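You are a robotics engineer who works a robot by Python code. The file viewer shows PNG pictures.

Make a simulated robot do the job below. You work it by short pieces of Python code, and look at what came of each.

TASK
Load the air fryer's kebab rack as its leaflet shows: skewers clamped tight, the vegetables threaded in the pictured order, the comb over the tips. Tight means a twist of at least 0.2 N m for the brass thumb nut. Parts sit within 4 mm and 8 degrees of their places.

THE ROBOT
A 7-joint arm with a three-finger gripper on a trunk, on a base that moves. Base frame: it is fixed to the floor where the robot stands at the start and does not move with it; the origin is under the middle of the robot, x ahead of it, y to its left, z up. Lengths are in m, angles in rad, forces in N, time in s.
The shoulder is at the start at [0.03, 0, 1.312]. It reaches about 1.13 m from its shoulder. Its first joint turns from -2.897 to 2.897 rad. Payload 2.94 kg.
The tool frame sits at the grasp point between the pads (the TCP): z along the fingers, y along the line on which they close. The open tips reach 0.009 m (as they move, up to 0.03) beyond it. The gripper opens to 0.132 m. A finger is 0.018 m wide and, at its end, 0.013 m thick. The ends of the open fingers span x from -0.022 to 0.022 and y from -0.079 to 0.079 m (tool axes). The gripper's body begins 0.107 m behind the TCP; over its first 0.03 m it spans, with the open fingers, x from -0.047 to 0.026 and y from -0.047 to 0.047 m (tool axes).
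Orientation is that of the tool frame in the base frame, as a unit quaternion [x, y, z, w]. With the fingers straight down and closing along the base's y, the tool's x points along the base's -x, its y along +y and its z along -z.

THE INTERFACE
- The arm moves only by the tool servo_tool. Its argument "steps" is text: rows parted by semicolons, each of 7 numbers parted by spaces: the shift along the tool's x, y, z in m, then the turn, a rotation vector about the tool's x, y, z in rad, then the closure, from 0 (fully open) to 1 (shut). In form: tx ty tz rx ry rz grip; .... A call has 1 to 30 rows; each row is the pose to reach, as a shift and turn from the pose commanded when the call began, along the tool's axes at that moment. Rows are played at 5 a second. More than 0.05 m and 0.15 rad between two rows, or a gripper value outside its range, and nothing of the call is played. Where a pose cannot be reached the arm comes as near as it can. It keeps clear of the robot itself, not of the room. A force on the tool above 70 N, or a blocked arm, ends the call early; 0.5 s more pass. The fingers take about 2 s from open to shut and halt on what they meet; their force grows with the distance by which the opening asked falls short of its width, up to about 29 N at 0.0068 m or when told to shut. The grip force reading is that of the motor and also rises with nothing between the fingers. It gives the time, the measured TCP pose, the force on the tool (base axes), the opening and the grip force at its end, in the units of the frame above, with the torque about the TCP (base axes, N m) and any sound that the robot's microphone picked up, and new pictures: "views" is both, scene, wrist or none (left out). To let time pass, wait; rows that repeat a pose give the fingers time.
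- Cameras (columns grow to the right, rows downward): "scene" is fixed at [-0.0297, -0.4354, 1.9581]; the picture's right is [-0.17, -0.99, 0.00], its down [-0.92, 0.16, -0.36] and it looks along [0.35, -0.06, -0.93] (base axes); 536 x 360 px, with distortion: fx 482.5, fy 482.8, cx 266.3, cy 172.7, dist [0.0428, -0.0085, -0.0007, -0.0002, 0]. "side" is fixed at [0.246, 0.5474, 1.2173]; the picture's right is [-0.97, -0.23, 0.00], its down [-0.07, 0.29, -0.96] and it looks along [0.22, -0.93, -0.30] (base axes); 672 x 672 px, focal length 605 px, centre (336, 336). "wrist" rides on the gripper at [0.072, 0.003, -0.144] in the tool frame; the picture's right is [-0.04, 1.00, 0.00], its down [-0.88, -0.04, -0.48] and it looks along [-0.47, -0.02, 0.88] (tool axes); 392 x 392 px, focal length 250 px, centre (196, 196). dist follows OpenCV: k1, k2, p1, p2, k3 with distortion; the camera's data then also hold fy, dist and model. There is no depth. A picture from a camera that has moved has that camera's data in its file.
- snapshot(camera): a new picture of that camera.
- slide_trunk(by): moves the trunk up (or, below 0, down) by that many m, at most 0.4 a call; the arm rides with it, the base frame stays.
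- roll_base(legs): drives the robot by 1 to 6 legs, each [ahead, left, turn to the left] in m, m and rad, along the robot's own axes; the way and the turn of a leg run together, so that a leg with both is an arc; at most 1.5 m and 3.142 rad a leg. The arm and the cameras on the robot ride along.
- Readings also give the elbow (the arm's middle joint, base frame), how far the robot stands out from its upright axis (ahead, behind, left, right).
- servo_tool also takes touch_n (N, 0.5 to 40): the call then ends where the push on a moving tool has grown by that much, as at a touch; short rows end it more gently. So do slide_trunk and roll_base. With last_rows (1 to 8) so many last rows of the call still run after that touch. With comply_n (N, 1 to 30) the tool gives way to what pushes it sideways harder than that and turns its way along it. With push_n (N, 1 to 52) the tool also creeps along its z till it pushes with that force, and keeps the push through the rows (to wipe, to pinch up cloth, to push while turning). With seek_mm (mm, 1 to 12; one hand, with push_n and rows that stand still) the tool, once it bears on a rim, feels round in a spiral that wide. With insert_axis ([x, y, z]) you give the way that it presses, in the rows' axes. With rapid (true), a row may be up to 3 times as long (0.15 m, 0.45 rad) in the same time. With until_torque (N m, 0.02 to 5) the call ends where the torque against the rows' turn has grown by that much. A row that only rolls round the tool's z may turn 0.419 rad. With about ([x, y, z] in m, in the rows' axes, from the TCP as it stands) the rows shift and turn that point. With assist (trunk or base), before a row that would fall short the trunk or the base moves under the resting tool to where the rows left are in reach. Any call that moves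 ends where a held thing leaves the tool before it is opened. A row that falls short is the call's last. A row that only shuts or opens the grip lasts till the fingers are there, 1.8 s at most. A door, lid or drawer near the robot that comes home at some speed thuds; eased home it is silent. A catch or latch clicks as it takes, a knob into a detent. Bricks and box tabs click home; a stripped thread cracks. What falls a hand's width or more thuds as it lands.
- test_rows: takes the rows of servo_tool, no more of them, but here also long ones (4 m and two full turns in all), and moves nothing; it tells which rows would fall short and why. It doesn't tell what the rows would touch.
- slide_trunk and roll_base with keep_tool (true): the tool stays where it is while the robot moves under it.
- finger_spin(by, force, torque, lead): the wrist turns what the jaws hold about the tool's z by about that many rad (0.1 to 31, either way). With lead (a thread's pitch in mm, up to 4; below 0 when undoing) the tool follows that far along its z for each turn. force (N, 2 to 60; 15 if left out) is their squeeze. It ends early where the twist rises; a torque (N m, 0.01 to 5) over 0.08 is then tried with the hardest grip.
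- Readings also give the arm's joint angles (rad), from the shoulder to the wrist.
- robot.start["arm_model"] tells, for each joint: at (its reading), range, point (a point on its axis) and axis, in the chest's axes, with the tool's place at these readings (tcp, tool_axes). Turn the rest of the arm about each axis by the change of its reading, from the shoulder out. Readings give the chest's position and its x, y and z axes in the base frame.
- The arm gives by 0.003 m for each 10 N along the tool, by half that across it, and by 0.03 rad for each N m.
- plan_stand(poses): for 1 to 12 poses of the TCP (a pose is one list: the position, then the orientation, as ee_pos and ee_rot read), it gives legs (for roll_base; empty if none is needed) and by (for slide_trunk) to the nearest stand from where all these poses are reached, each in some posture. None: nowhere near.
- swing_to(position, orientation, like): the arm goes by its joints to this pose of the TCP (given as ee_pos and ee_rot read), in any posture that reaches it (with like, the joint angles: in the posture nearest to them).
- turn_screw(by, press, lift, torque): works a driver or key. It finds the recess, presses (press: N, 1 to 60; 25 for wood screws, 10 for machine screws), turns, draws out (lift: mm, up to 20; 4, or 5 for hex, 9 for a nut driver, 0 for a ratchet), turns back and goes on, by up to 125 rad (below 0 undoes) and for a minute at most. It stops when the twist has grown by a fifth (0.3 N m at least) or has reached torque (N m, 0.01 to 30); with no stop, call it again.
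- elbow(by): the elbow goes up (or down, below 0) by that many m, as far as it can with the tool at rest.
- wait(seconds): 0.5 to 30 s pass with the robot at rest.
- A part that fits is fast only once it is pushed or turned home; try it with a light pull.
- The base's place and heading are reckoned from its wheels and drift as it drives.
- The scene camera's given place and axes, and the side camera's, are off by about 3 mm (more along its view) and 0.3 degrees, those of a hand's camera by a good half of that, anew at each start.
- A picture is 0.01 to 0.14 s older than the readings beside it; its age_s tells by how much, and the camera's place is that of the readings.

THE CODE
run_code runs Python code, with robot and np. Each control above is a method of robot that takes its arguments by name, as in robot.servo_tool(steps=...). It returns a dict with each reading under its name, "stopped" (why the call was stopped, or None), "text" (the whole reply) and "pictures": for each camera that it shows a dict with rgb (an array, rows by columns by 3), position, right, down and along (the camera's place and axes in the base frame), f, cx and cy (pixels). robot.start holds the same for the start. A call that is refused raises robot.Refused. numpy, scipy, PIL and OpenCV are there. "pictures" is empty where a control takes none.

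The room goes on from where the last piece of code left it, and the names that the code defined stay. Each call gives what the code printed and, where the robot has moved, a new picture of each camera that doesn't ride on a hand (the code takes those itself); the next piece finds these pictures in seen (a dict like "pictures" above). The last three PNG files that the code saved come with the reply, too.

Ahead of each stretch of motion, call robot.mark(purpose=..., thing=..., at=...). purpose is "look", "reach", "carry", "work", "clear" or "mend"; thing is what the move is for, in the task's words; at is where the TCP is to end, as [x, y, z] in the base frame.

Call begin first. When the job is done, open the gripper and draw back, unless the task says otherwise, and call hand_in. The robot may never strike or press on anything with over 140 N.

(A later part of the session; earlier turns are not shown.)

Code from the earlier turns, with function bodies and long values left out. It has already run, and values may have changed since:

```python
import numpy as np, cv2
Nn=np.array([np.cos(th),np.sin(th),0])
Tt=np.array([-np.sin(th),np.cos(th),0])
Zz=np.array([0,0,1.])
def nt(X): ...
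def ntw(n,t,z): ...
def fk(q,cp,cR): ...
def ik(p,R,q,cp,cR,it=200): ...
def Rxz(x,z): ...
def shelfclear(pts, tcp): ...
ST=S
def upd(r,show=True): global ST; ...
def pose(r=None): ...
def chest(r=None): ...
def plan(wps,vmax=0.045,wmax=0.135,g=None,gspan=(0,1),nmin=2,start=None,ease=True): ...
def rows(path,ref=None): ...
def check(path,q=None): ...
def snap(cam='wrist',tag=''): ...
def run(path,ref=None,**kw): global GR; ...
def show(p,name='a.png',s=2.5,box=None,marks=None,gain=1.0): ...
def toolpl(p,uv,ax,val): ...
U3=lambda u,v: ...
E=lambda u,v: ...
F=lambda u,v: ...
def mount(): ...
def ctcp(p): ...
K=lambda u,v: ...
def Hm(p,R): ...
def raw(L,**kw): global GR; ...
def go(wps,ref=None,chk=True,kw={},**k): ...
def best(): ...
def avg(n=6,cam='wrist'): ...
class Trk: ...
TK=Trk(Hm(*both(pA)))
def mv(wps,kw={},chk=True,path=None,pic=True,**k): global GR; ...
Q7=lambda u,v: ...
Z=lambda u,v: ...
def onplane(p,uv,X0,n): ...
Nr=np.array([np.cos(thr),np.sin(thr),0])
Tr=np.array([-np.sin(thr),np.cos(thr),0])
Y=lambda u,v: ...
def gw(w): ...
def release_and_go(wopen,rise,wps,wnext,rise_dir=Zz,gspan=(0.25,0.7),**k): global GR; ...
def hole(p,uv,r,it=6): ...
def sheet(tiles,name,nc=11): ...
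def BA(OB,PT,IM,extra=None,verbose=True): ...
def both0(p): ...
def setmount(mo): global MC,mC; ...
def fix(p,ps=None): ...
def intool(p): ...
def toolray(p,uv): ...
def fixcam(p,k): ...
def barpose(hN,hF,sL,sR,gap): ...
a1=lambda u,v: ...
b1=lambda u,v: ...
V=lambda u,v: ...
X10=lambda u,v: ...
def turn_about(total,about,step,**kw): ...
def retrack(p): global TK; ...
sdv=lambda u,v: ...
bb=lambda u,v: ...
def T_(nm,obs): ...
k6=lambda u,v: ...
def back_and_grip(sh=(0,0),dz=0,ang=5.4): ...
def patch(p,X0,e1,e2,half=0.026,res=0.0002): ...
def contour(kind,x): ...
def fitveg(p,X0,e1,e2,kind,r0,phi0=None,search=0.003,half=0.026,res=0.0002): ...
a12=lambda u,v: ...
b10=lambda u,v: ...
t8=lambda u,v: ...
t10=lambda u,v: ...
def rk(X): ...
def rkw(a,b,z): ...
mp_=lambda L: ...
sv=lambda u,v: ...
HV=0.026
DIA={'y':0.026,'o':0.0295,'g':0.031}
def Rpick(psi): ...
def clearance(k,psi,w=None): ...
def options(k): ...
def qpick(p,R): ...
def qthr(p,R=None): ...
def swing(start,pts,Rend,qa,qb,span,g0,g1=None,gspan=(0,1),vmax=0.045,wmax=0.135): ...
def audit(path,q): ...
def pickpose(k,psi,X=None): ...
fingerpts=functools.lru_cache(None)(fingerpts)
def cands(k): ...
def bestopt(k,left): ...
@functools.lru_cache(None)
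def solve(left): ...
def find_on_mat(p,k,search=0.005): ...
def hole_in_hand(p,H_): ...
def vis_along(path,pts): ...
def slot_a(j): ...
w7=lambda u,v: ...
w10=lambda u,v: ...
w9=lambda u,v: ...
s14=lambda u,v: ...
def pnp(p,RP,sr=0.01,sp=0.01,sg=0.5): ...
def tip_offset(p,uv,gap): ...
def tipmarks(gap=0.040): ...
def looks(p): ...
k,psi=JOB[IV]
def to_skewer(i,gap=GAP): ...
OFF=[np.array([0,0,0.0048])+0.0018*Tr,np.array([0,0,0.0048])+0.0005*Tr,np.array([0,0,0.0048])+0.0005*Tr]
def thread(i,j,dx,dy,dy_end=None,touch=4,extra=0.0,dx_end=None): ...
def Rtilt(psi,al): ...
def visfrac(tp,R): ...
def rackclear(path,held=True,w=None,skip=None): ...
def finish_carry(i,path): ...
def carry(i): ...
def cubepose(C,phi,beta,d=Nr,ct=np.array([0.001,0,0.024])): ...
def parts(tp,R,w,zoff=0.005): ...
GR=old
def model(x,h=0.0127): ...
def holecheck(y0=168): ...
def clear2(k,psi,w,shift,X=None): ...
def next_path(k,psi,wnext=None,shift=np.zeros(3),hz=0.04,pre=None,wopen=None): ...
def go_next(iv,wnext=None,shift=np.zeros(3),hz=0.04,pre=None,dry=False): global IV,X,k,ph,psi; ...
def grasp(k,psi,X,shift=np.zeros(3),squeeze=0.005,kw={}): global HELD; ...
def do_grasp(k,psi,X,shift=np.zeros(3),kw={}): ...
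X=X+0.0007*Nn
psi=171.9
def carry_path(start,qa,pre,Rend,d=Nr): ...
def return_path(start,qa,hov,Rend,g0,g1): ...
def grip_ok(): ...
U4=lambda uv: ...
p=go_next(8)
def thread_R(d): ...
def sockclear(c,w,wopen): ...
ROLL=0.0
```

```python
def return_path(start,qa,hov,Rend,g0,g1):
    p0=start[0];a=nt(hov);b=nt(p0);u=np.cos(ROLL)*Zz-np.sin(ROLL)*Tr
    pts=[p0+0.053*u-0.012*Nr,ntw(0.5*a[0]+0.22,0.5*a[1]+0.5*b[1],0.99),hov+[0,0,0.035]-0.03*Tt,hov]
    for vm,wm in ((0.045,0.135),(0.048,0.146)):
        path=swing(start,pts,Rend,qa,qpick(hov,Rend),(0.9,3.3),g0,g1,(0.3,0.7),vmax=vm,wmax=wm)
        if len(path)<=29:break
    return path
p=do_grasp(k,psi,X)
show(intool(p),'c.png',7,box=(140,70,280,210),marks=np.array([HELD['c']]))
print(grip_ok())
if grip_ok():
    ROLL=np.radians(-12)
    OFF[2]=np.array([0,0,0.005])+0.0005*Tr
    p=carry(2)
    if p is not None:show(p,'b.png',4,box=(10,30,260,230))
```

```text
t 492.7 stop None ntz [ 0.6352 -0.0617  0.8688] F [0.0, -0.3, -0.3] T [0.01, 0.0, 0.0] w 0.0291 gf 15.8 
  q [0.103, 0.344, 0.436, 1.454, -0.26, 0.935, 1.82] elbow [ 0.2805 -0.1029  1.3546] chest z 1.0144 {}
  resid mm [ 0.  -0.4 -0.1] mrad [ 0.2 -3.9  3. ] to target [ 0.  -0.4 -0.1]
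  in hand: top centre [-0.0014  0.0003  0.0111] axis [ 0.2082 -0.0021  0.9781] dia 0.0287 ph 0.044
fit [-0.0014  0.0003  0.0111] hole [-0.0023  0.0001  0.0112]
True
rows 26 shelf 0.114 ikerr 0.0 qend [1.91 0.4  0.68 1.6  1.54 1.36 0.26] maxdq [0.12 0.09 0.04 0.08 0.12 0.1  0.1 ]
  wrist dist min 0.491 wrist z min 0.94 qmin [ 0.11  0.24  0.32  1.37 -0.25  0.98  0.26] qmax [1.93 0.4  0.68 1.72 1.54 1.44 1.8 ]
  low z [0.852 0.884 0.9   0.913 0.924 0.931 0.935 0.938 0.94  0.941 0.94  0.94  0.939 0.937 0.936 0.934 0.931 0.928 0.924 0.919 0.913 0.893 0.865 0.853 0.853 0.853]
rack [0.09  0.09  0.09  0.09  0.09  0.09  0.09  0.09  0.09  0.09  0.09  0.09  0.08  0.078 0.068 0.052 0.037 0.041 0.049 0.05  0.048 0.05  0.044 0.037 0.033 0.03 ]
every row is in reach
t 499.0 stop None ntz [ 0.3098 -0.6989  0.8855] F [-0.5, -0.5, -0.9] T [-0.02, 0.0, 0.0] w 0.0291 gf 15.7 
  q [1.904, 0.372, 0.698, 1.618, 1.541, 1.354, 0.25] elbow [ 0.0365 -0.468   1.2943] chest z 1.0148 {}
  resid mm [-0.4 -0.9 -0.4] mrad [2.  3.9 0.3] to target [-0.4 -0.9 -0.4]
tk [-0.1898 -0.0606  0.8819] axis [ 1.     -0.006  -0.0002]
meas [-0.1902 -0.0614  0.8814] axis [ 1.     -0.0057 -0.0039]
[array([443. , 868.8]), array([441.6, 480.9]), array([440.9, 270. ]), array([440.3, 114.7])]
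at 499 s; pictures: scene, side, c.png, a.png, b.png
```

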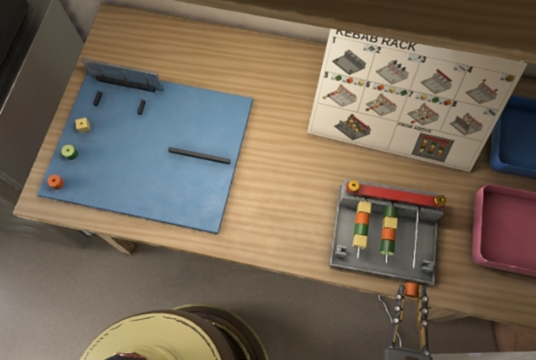

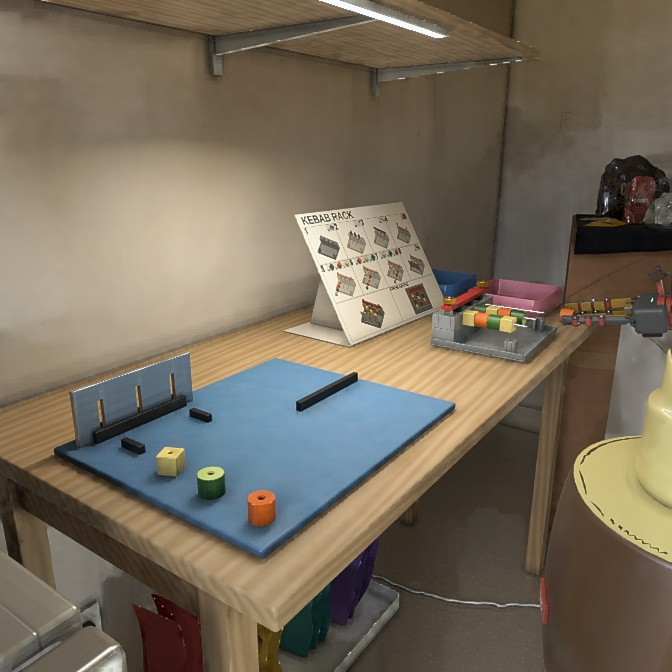

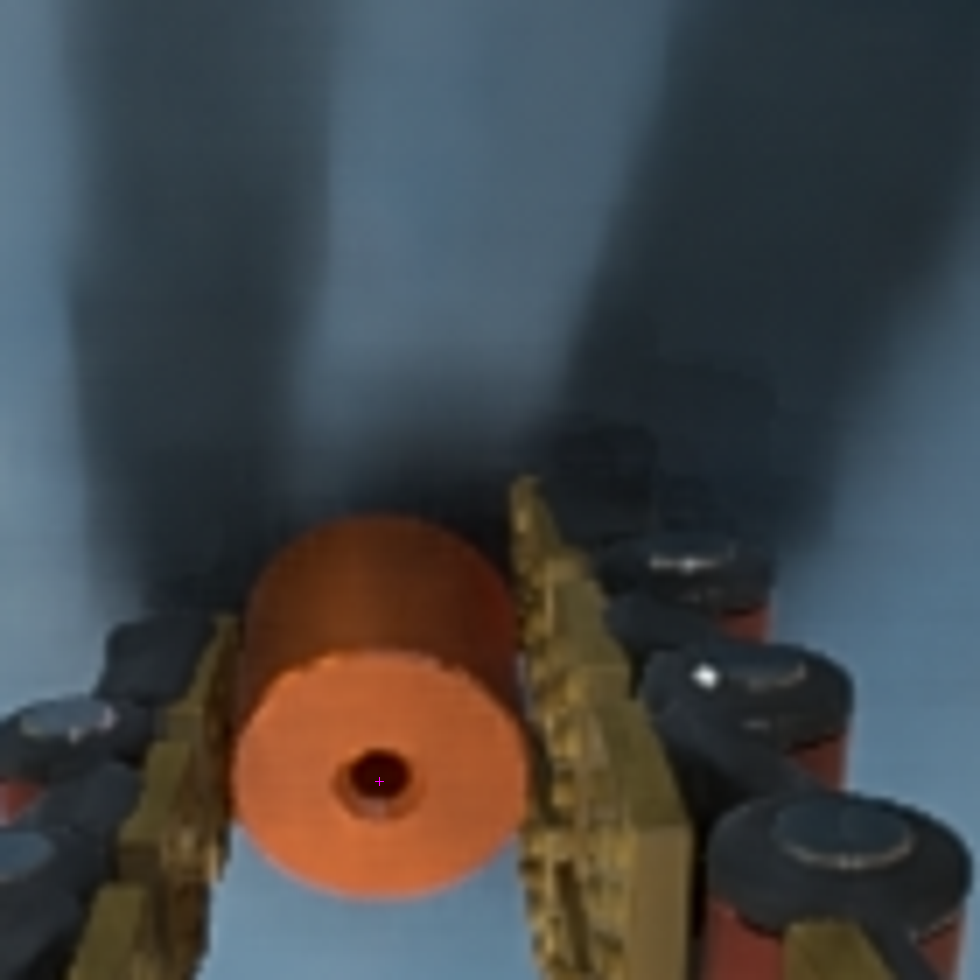

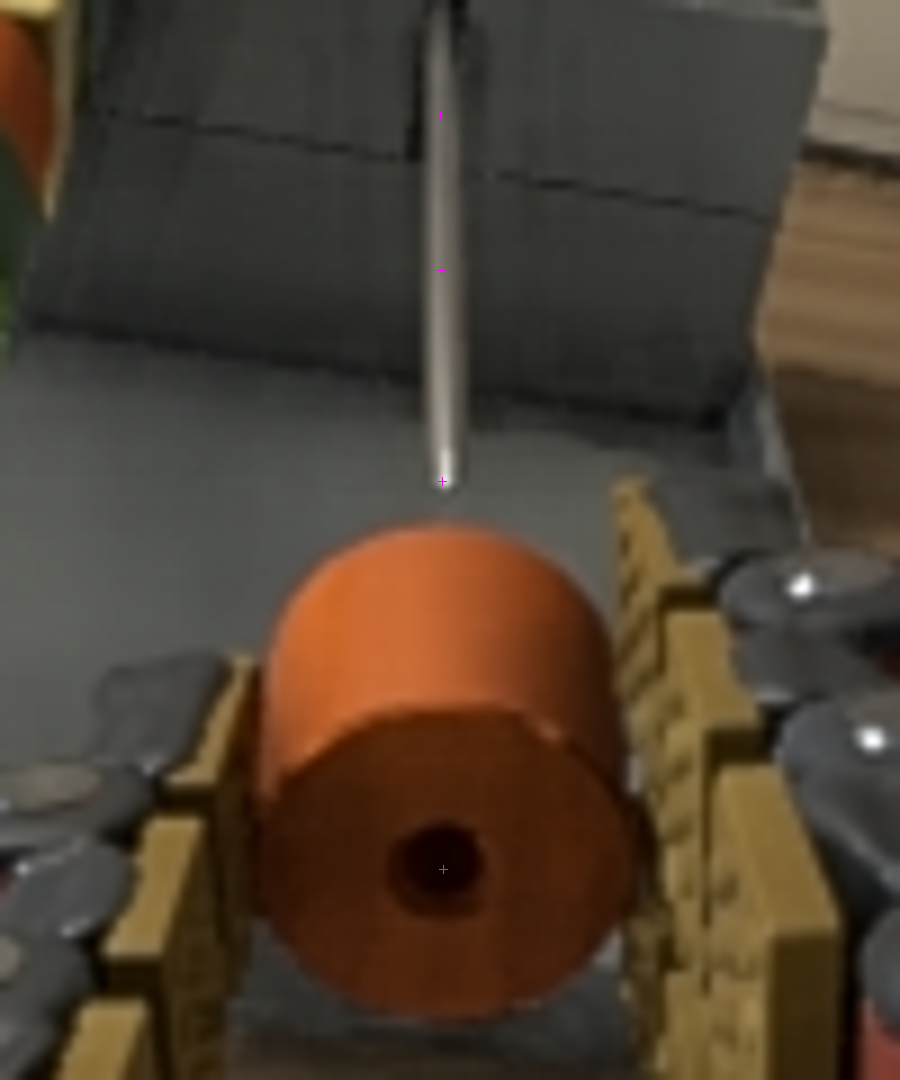

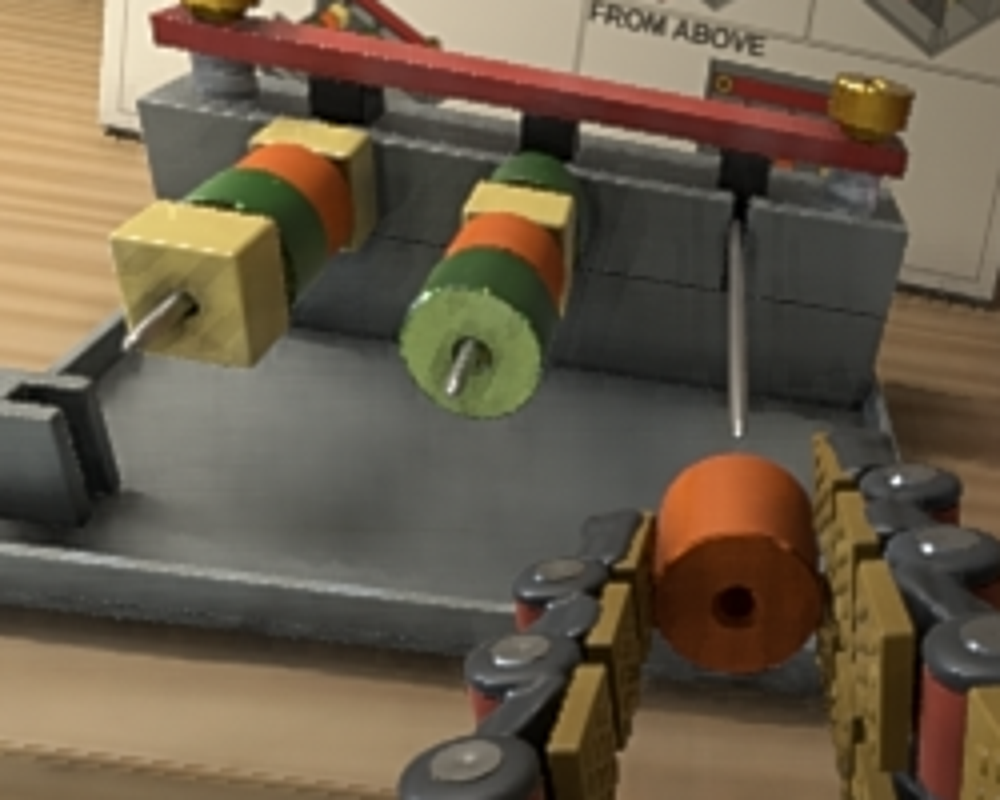

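```python
p=thread(2,0,0.0004,0.0005,0.0005)
LOAD=[4,4,1]
looks(p)
```

```text
t 506.9 stop stopped in row 18: the force on the tool changed by as much as was asked; the commanded pose now lies on the row's line, as far along as the tool got ntz [ 0.477  -0.6942  0.887 ] F [0.0, -0.2, -2.4] T [-0.01, 0.04, -0.02] w 0.0291 gf 15.8 
  q [1.593, 0.415, 0.677, 1.543, 1.805, 1.206, 0.286] elbow [ 0.133  -0.4604  1.2845] chest z 1.0153 {}
   ["stopped in row 18: the force on the tool changed by as much as was asked; the commanded pose now lies on the row's line, as far along as the tool got"]
  resid mm [0. 0. 0.] mrad [ 0.5  6.6 -0.1] to target [-0.7  1.3 -0.2]
  rows 18 centre tk [-0.0364 -0.0606  0.8821] meas [-0.0364 -0.0606  0.882 ] slot -0.0352
at 507 s; pictures: scene, side, a.png, b.png, c.png
```

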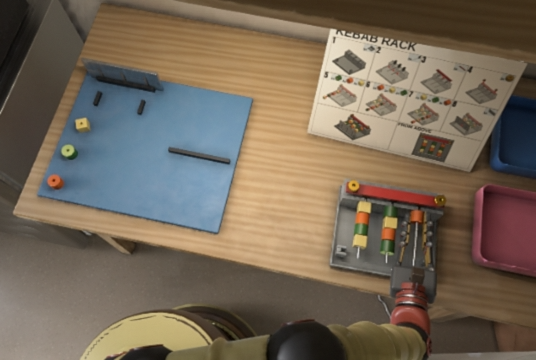

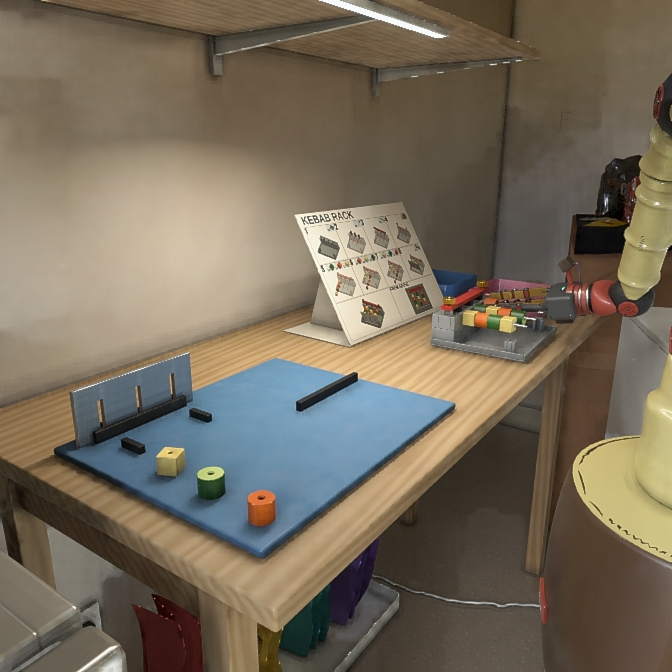

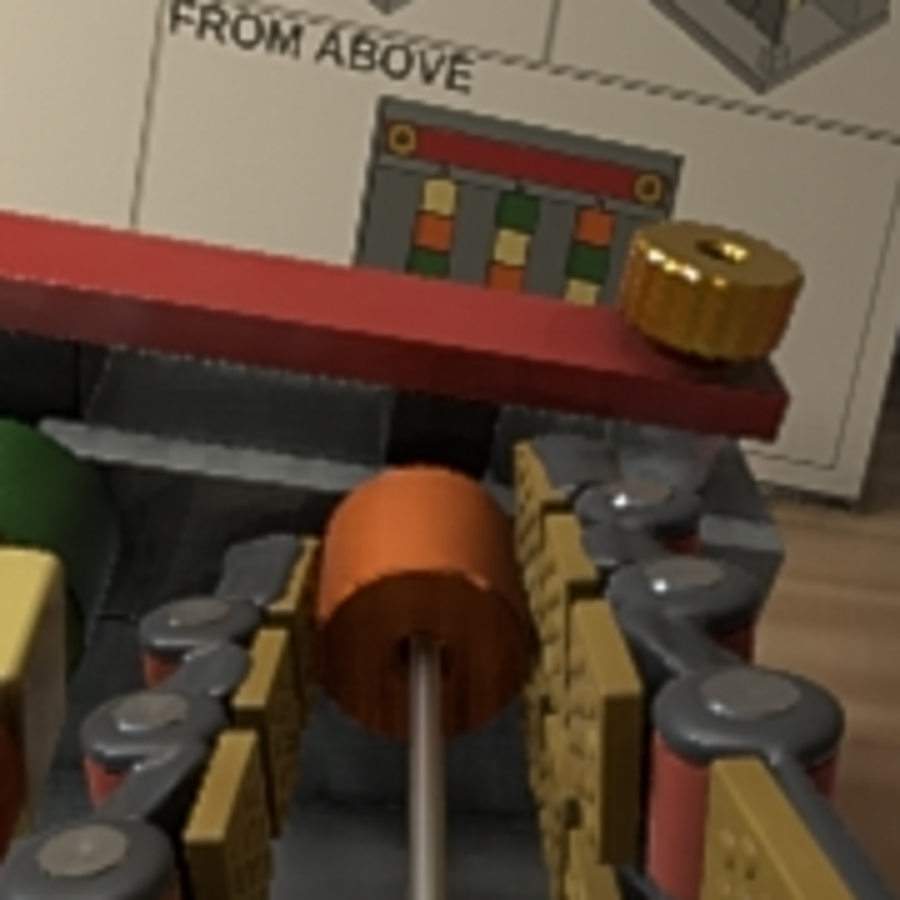

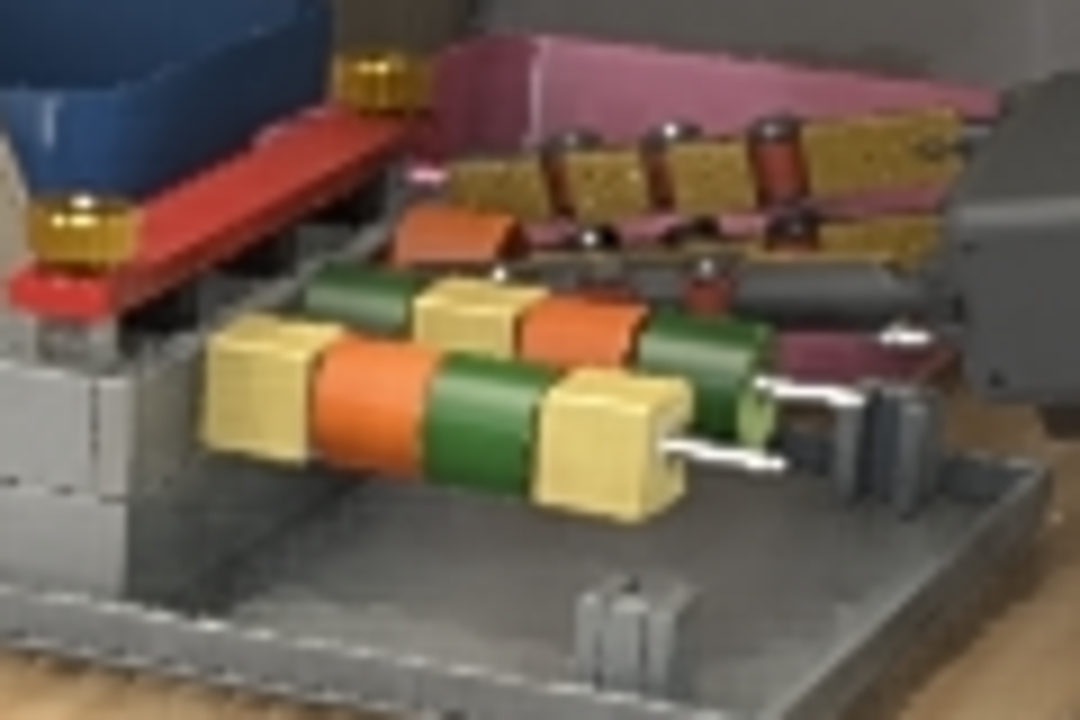

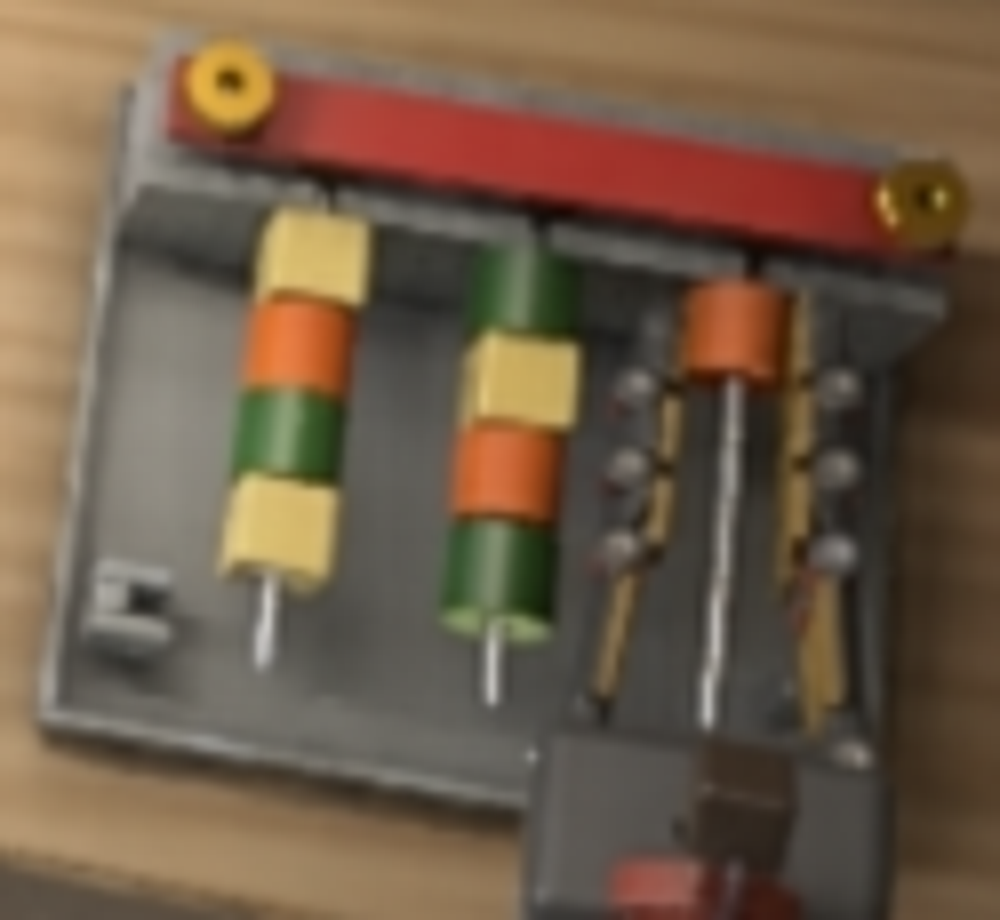

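```python
def return_path(start,qa,hov,Rend,g0,g1):
    p0=start[0];a=nt(hov);b=nt(p0);u=np.cos(ROLL/2)*Zz-np.sin(ROLL/2)*Tr
    pts=[p0+0.056*u-0.012*Nr,ntw(0.5*a[0]+0.22,0.5*a[1]+0.5*b[1],0.99),hov+[0,0,0.035]-0.03*Tt,hov]
    for vm,wm in ((0.045,0.135),(0.048,0.146)):
        path=swing(start,pts,Rend,qa,qpick(hov,Rend),(0.9,3.3),g0,g1,(0.3,0.7),vmax=vm,wmax=wm)
        if len(path)<=29:break
    return path
def next_path(k,psi,wnext=None,shift=np.zeros(3),hz=0.04,pre=None,wopen=None):
    tp,R=TK.get();pp,Rp=pickpose(k,np.radians(psi));hov=pp+shift+[0,0,hz]
    wn=wnext or DIA[k[0]]+0.012
    if ST['grasp_force']<2: g0=GR;head=[]
    else: g0=gw(wopen or ST['width']+0.0085);head=[(tp,R,g0)]
    return head+return_path((tp,R),np.array(ST['joint angles']),hov,Rp,g0,gw(wn))
path=go_next(9,dry=True)
for (p_,R_,g_) in path: print(nt(p_).round(3),(R_[:,2]@np.array([Nn,Tt,Zz]).T).round(2),round(g_,3))
```

```text
rows 26 shelf 0.142 ikerr 0.0 qend [-0.34  0.31  0.39  1.48 -0.23  1.05  2.06] maxdq [0.14 0.05 0.05 0.04 0.16 0.06 0.11]
  wrist dist min 0.547 wrist z min 0.941 qmin [-0.34  0.08  0.36  1.48 -0.23  1.05  0.29] qmax [1.62 0.43 0.68 1.7  1.81 1.47 2.06]
  low z [0.853 0.875 0.911 0.925 0.93  0.935 0.939 0.942 0.944 0.946 0.946 0.947 0.947 0.946 0.946 0.945 0.943 0.942 0.94  0.937 0.933 0.925 0.916 0.906 0.882 0.869]
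rack [0.    0.001 0.021 0.024 0.027 0.026 0.025 0.026 0.026 0.046 0.076 0.09  0.09  0.09 ]
every row is in reach clear {'o_nearleft': np.float64(0.0255), 'y_left': np.float64(0.0186), 'floor': np.float64(0.0027)}
[ 0.476 -0.694  0.886] [ 0.98 -0.03 -0.21] 0.716
[ 0.471 -0.694  0.908] [ 0.98 -0.03 -0.21] 0.716
[ 0.464 -0.688  0.942] [ 0.98  0.01 -0.22] 0.716
[ 0.464 -0.678  0.95 ] [ 0.96  0.13 -0.26] 0.716
[ 0.464 -0.66   0.957] [ 0.92  0.26 -0.29] 0.716
[ 0.465 -0.635  0.964] [ 0.87  0.37 -0.33] 0.716
[ 0.465 -0.604  0.97 ] [ 0.79  0.48 -0.37] 0.716
[ 0.466 -0.566  0.975] [ 0.71  0.57 -0.42] 0.716
[ 0.466 -0.524  0.979] [ 0.6   0.64 -0.47] 0.714
[ 0.467 -0.479  0.983] [ 0.5   0.7  -0.52] 0.71
[ 0.468 -0.434  0.985] [ 0.39  0.73 -0.56] 0.706
[ 0.469 -0.389  0.987] [ 0.28  0.74 -0.61] 0.702
[ 0.47  -0.344  0.989] [ 0.17  0.73 -0.66] 0.697
[ 0.471 -0.299  0.99 ] [ 0.06  0.7  -0.71] 0.693
[ 0.473 -0.256  0.99 ] [-0.05  0.65 -0.76] 0.689
[ 0.475 -0.212  0.989] [-0.14  0.57 -0.81] 0.685
[ 0.478 -0.168  0.988] [-0.2   0.48 -0.85] 0.681
[ 0.483 -0.123  0.986] [-0.25  0.38 -0.89] 0.677
[ 0.487 -0.078  0.982] [-0.26  0.28 -0.92] 0.675
[ 0.492 -0.034  0.978] [-0.26  0.17 -0.95] 0.675
[0.497 0.011 0.972] [-0.23  0.07 -0.97] 0.675
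[0.501 0.055 0.965] [-0.17 -0.03 -0.99] 0.675
[0.504 0.098 0.956] [-0.08 -0.12 -0.99] 0.675
[0.505 0.136 0.945] [ 0.02 -0.17 -0.98] 0.675
[0.505 0.162 0.922] [ 0.07 -0.2  -0.98] 0.675
[0.505 0.171 0.909] [ 0.07 -0.2  -0.98] 0.675
at 507 s; pictures: scene, side
```

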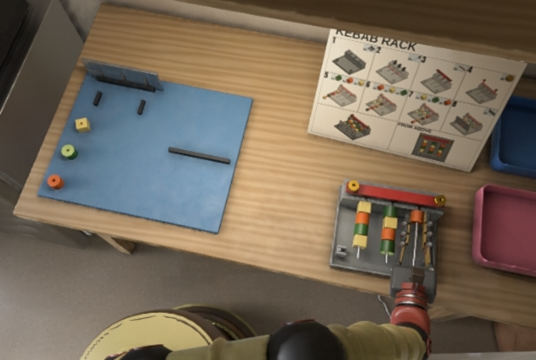

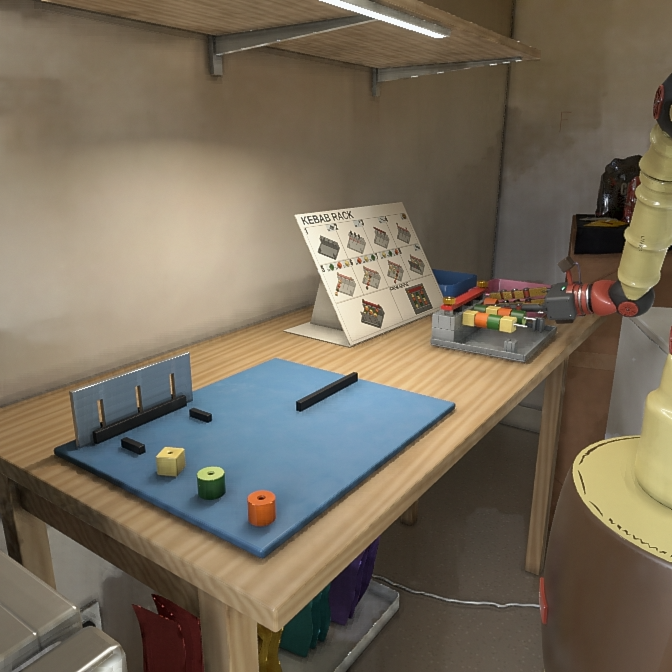

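```python
p=go_next(9)
```

```text
rows 26 shelf 0.142 ikerr 0.0 qend [-0.34  0.31  0.39  1.48 -0.23  1.05  2.06] maxdq [0.14 0.05 0.05 0.04 0.16 0.06 0.11]
  wrist dist min 0.547 wrist z min 0.941 qmin [-0.34  0.08  0.36  1.48 -0.23  1.05  0.29] qmax [1.62 0.43 0.68 1.7  1.81 1.47 2.06]
  low z [0.853 0.875 0.911 0.925 0.93  0.935 0.939 0.942 0.944 0.946 0.946 0.947 0.947 0.946 0.946 0.945 0.943 0.942 0.94  0.937 0.933 0.925 0.916 0.906 0.882 0.869]
rack [0.    0.001 0.021 0.024 0.027 0.026 0.025 0.026 0.026 0.046 0.076 0.09  0.09  0.09 ]
every row is in reach clear {'o_nearleft': np.float64(0.0255), 'y_left': np.float64(0.0186), 'floor': np.float64(0.0027)}
t 514.3 stop None ntz [0.5059 0.1703 0.907 ] F [0.0, 0.2, 0.3] T [0.03, -0.03, -0.03] w 0.0428 gf 0.0 
  q [-0.337, 0.284, 0.405, 1.492, -0.229, 1.04, 2.056] elbow [ 0.2087 -0.0208  1.3766] chest z 1.0149 {}
  resid mm [ 0.9 -1.1 -0.8] mrad [-0.5 -2.7 -2.8] to target [ 0.9 -1.1 -0.8]
  found g_left [0.5065 0.1677 0.858 ] moved [-0.1  0.9  0. ] dia 0.031 ang
at 514 s; pictures: scene, side, a.png, b.png, c.png
```

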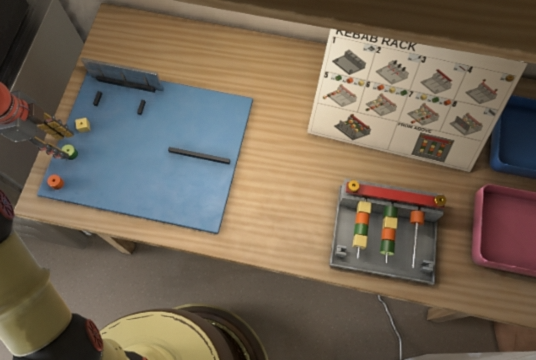

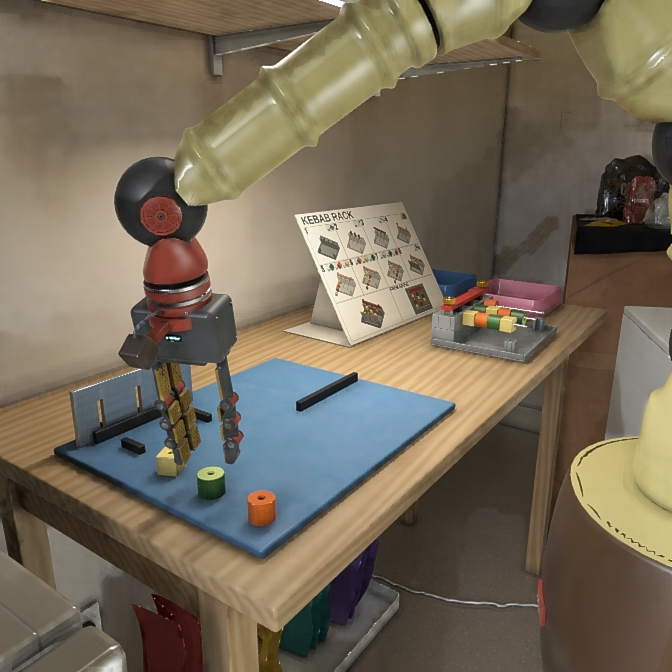

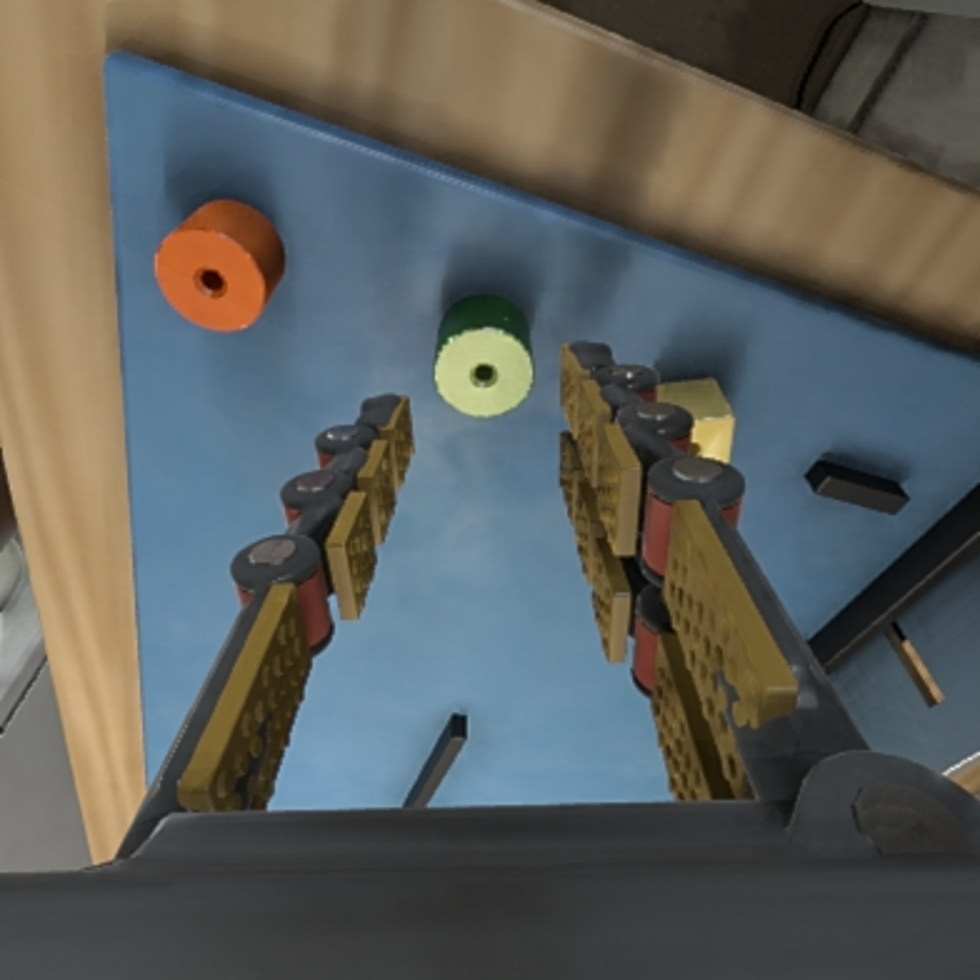

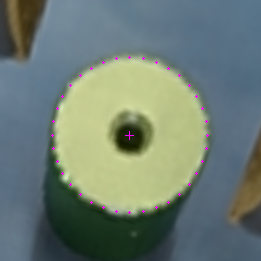

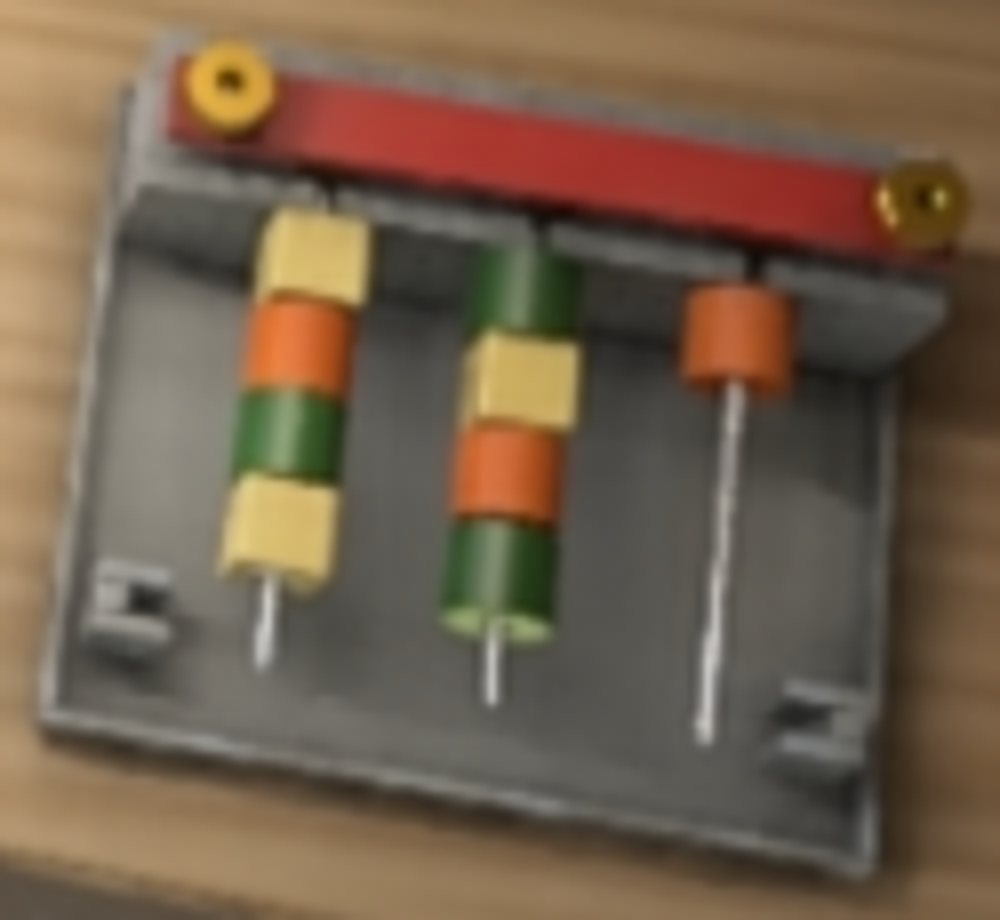

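```python
PCOMB3=p
p=do_grasp(k,psi,X)
show(intool(p),'c.png',7,box=(140,70,280,210),marks=np.array([HELD['c']]))
print(grip_ok())
if grip_ok():
    ROLL=np.radians(-11)
    OFF[2]=np.array([0,0,0.0047])+0.001*Tr
    p=carry(2)
    if p is not None:show(p,'b.png',4,box=(10,30,260,230))
```

```text
t 517.1 stop None ntz [0.5041 0.1704 0.8703] F [-0.6, -0.3, 0.6] T [0.01, 0.01, 0.0] w 0.0305 gf 16.4 
  q [-0.34, 0.314, 0.438, 1.499, -0.239, 0.976, 2.08] elbow [ 0.2183 -0.0057  1.3652] chest z 1.0149 {}
  resid mm [-0.7 -1.4  0.9] mrad [-5.  -0.7 -4. ] to target [-0.7 -1.4  0.9]
  in hand: top centre [-0.0012  0.0004  0.0117] axis [0.2104 0.0005 0.9776] dia 0.0303 ph 0.003
fit [-0.0012  0.0004  0.0117] hole [-0.0021  0.0005  0.0119]
True
rows 29 shelf 0.143 ikerr 0.0 qend [1.91 0.4  0.69 1.59 1.53 1.36 0.28] maxdq [0.14 0.09 0.04 0.08 0.12 0.1  0.09]
  wrist dist min 0.495 wrist z min 0.941 qmin [-0.33  0.09  0.35  1.45 -0.23  1.01  0.28] qmax [1.93 0.4  0.69 1.73 1.53 1.47 2.06]
  low z [0.852 0.884 0.899 0.912 0.922 0.928 0.931 0.934 0.936 0.938 0.938 0.939 0.938 0.938 0.937 0.936 0.935 0.933 0.931 0.929 0.926 0.923 0.918 0.914 0.894 0.865 0.853 0.853 0.853]
rack [0.09  0.09  0.09  0.09  0.09  0.09  0.09  0.09  0.09  0.09  0.09  0.09  0.09  0.09  0.09  0.09  0.09  0.09  0.069 0.051 0.044 0.049 0.05  0.048 0.05  0.043 0.037 0.032 0.03 ]
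every row is in reach
t 524.1 stop None ntz [ 0.3112 -0.6968  0.8839] F [-1.1, 0.4, -0.8] T [0.02, -0.02, 0.0] w 0.0305 gf 16.0 
  q [1.902, 0.374, 0.7, 1.609, 1.536, 1.36, 0.272] elbow [ 0.0394 -0.4681  1.2917] chest z 1.0149 {}
  resid mm [ 1.5 -1.  -1. ] mrad [ 2.7 -2.   2.2] to target [ 1.5 -1.  -1. ]
tk [-0.189  -0.0603  0.8811] axis [ 1.     -0.0051  0.0007]
meas [-0.1883 -0.0609  0.8808] axis [ 1.     -0.0038  0.002 ]
[array([445. , 862.6]), array([444.8, 475.5]), array([444.7, 264.7]), array([444.6, 109.3])]
at 524 s; pictures: scene, side, c.png, a.png, b.png
```

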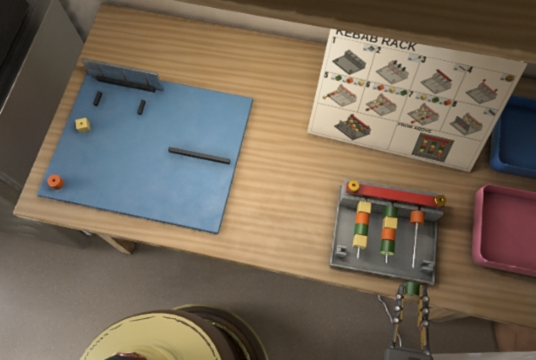

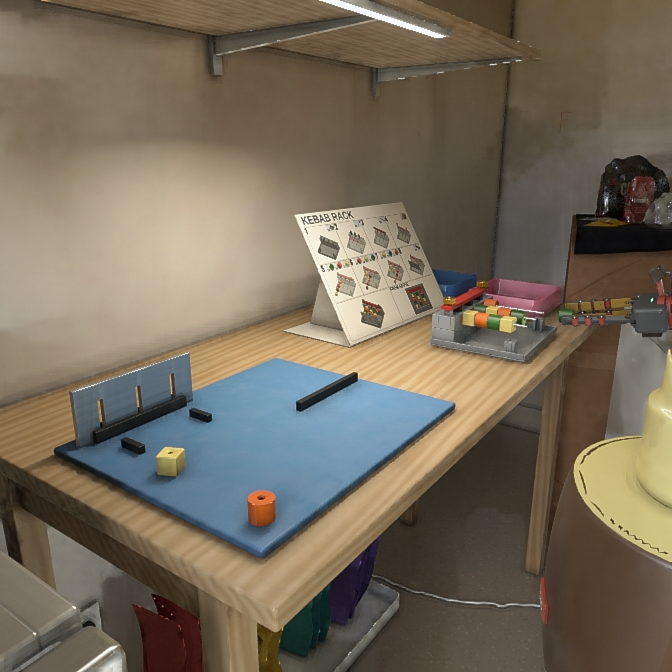

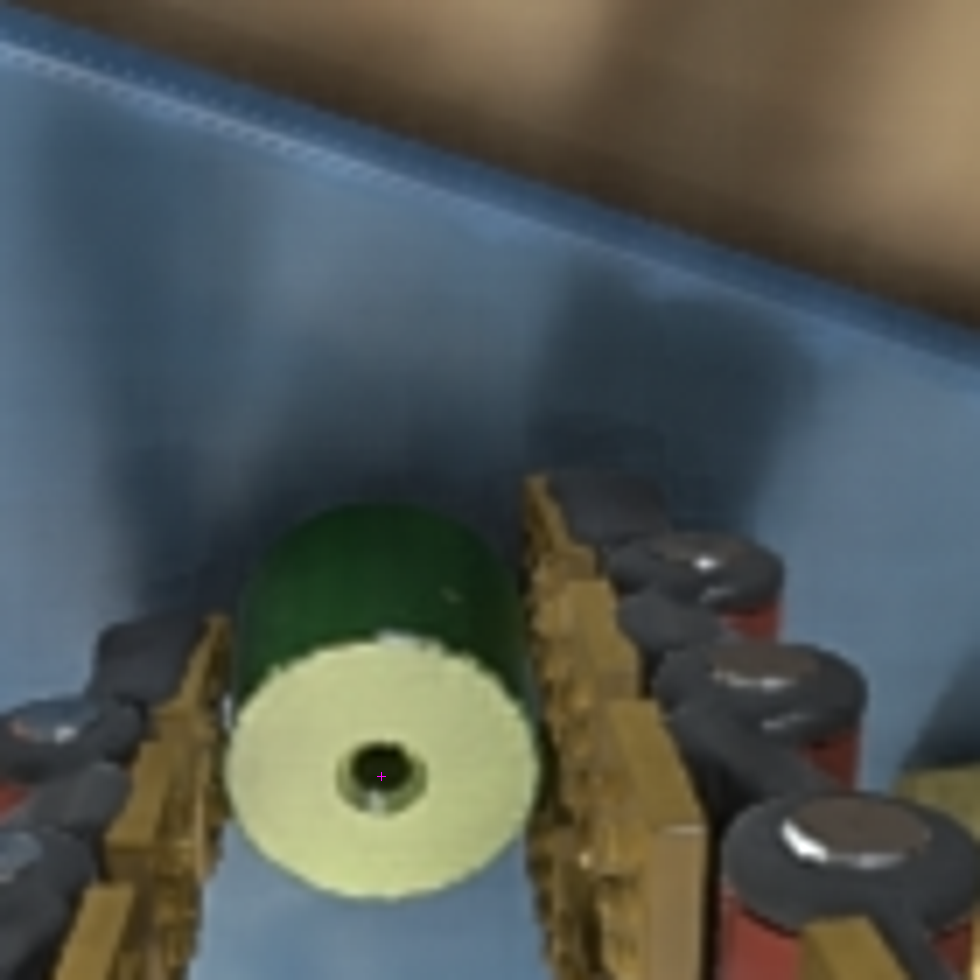

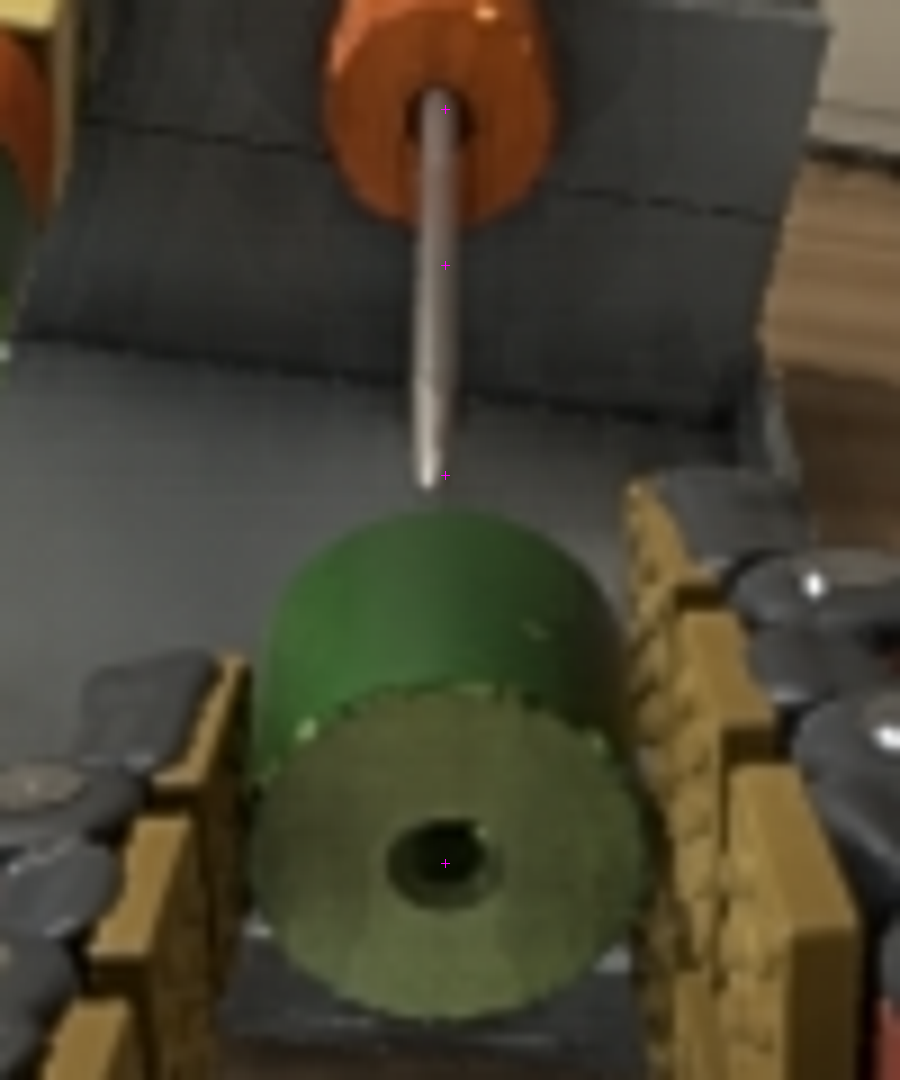

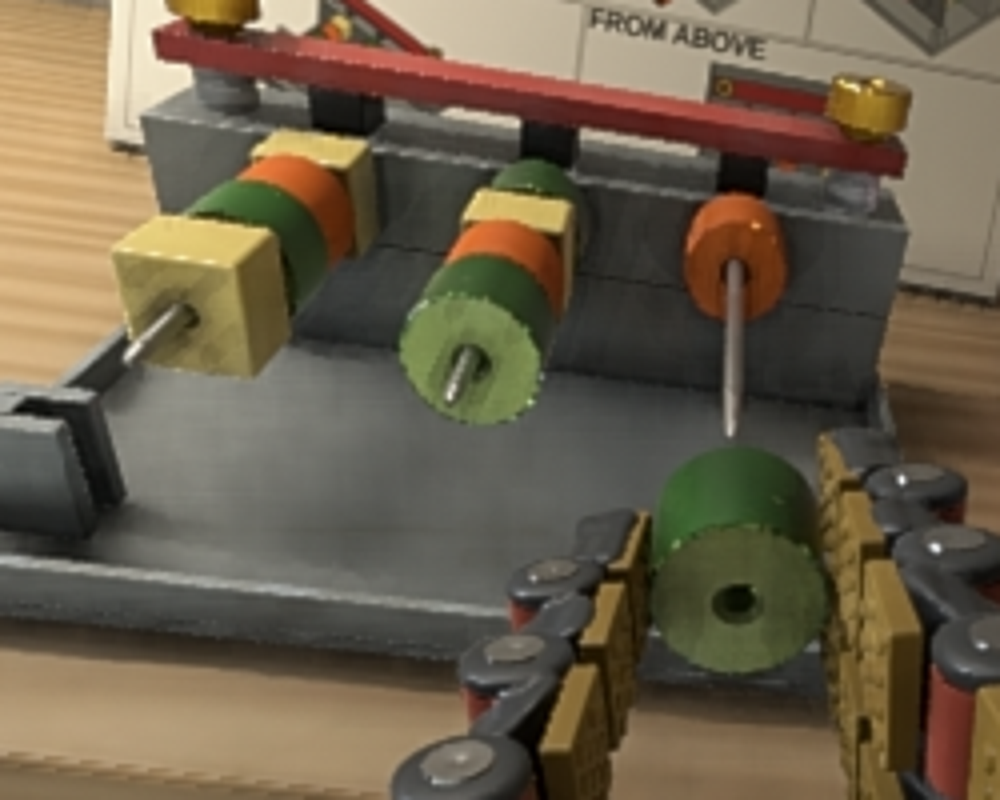

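```python
p=thread(2,1,-0.0001,-0.0011,0.0008,dx_end=-0.0005)
LOAD=[4,4,2]
looks(p)
```

```text
t 531.0 stop None ntz [ 0.4492 -0.6959  0.8847] F [0.6, -0.2, -0.5] T [0.04, 0.01, -0.01] w 0.0305 gf 16.1 
  q [1.644, 0.407, 0.688, 1.553, 1.759, 1.237, 0.298] elbow [ 0.1181 -0.4653  1.2893] chest z 1.0157 {}
  resid mm [-0.2  0.5  0.7] mrad [ 1.9  0.6 -2. ] to target [-0.2  0.5  0.7]
  rows 16 centre tk [-0.0628 -0.0619  0.881 ] meas [-0.0629 -0.0615  0.8815] slot -0.062200000000000005
at 531 s; pictures: scene, side, a.png, b.png, c.png
```

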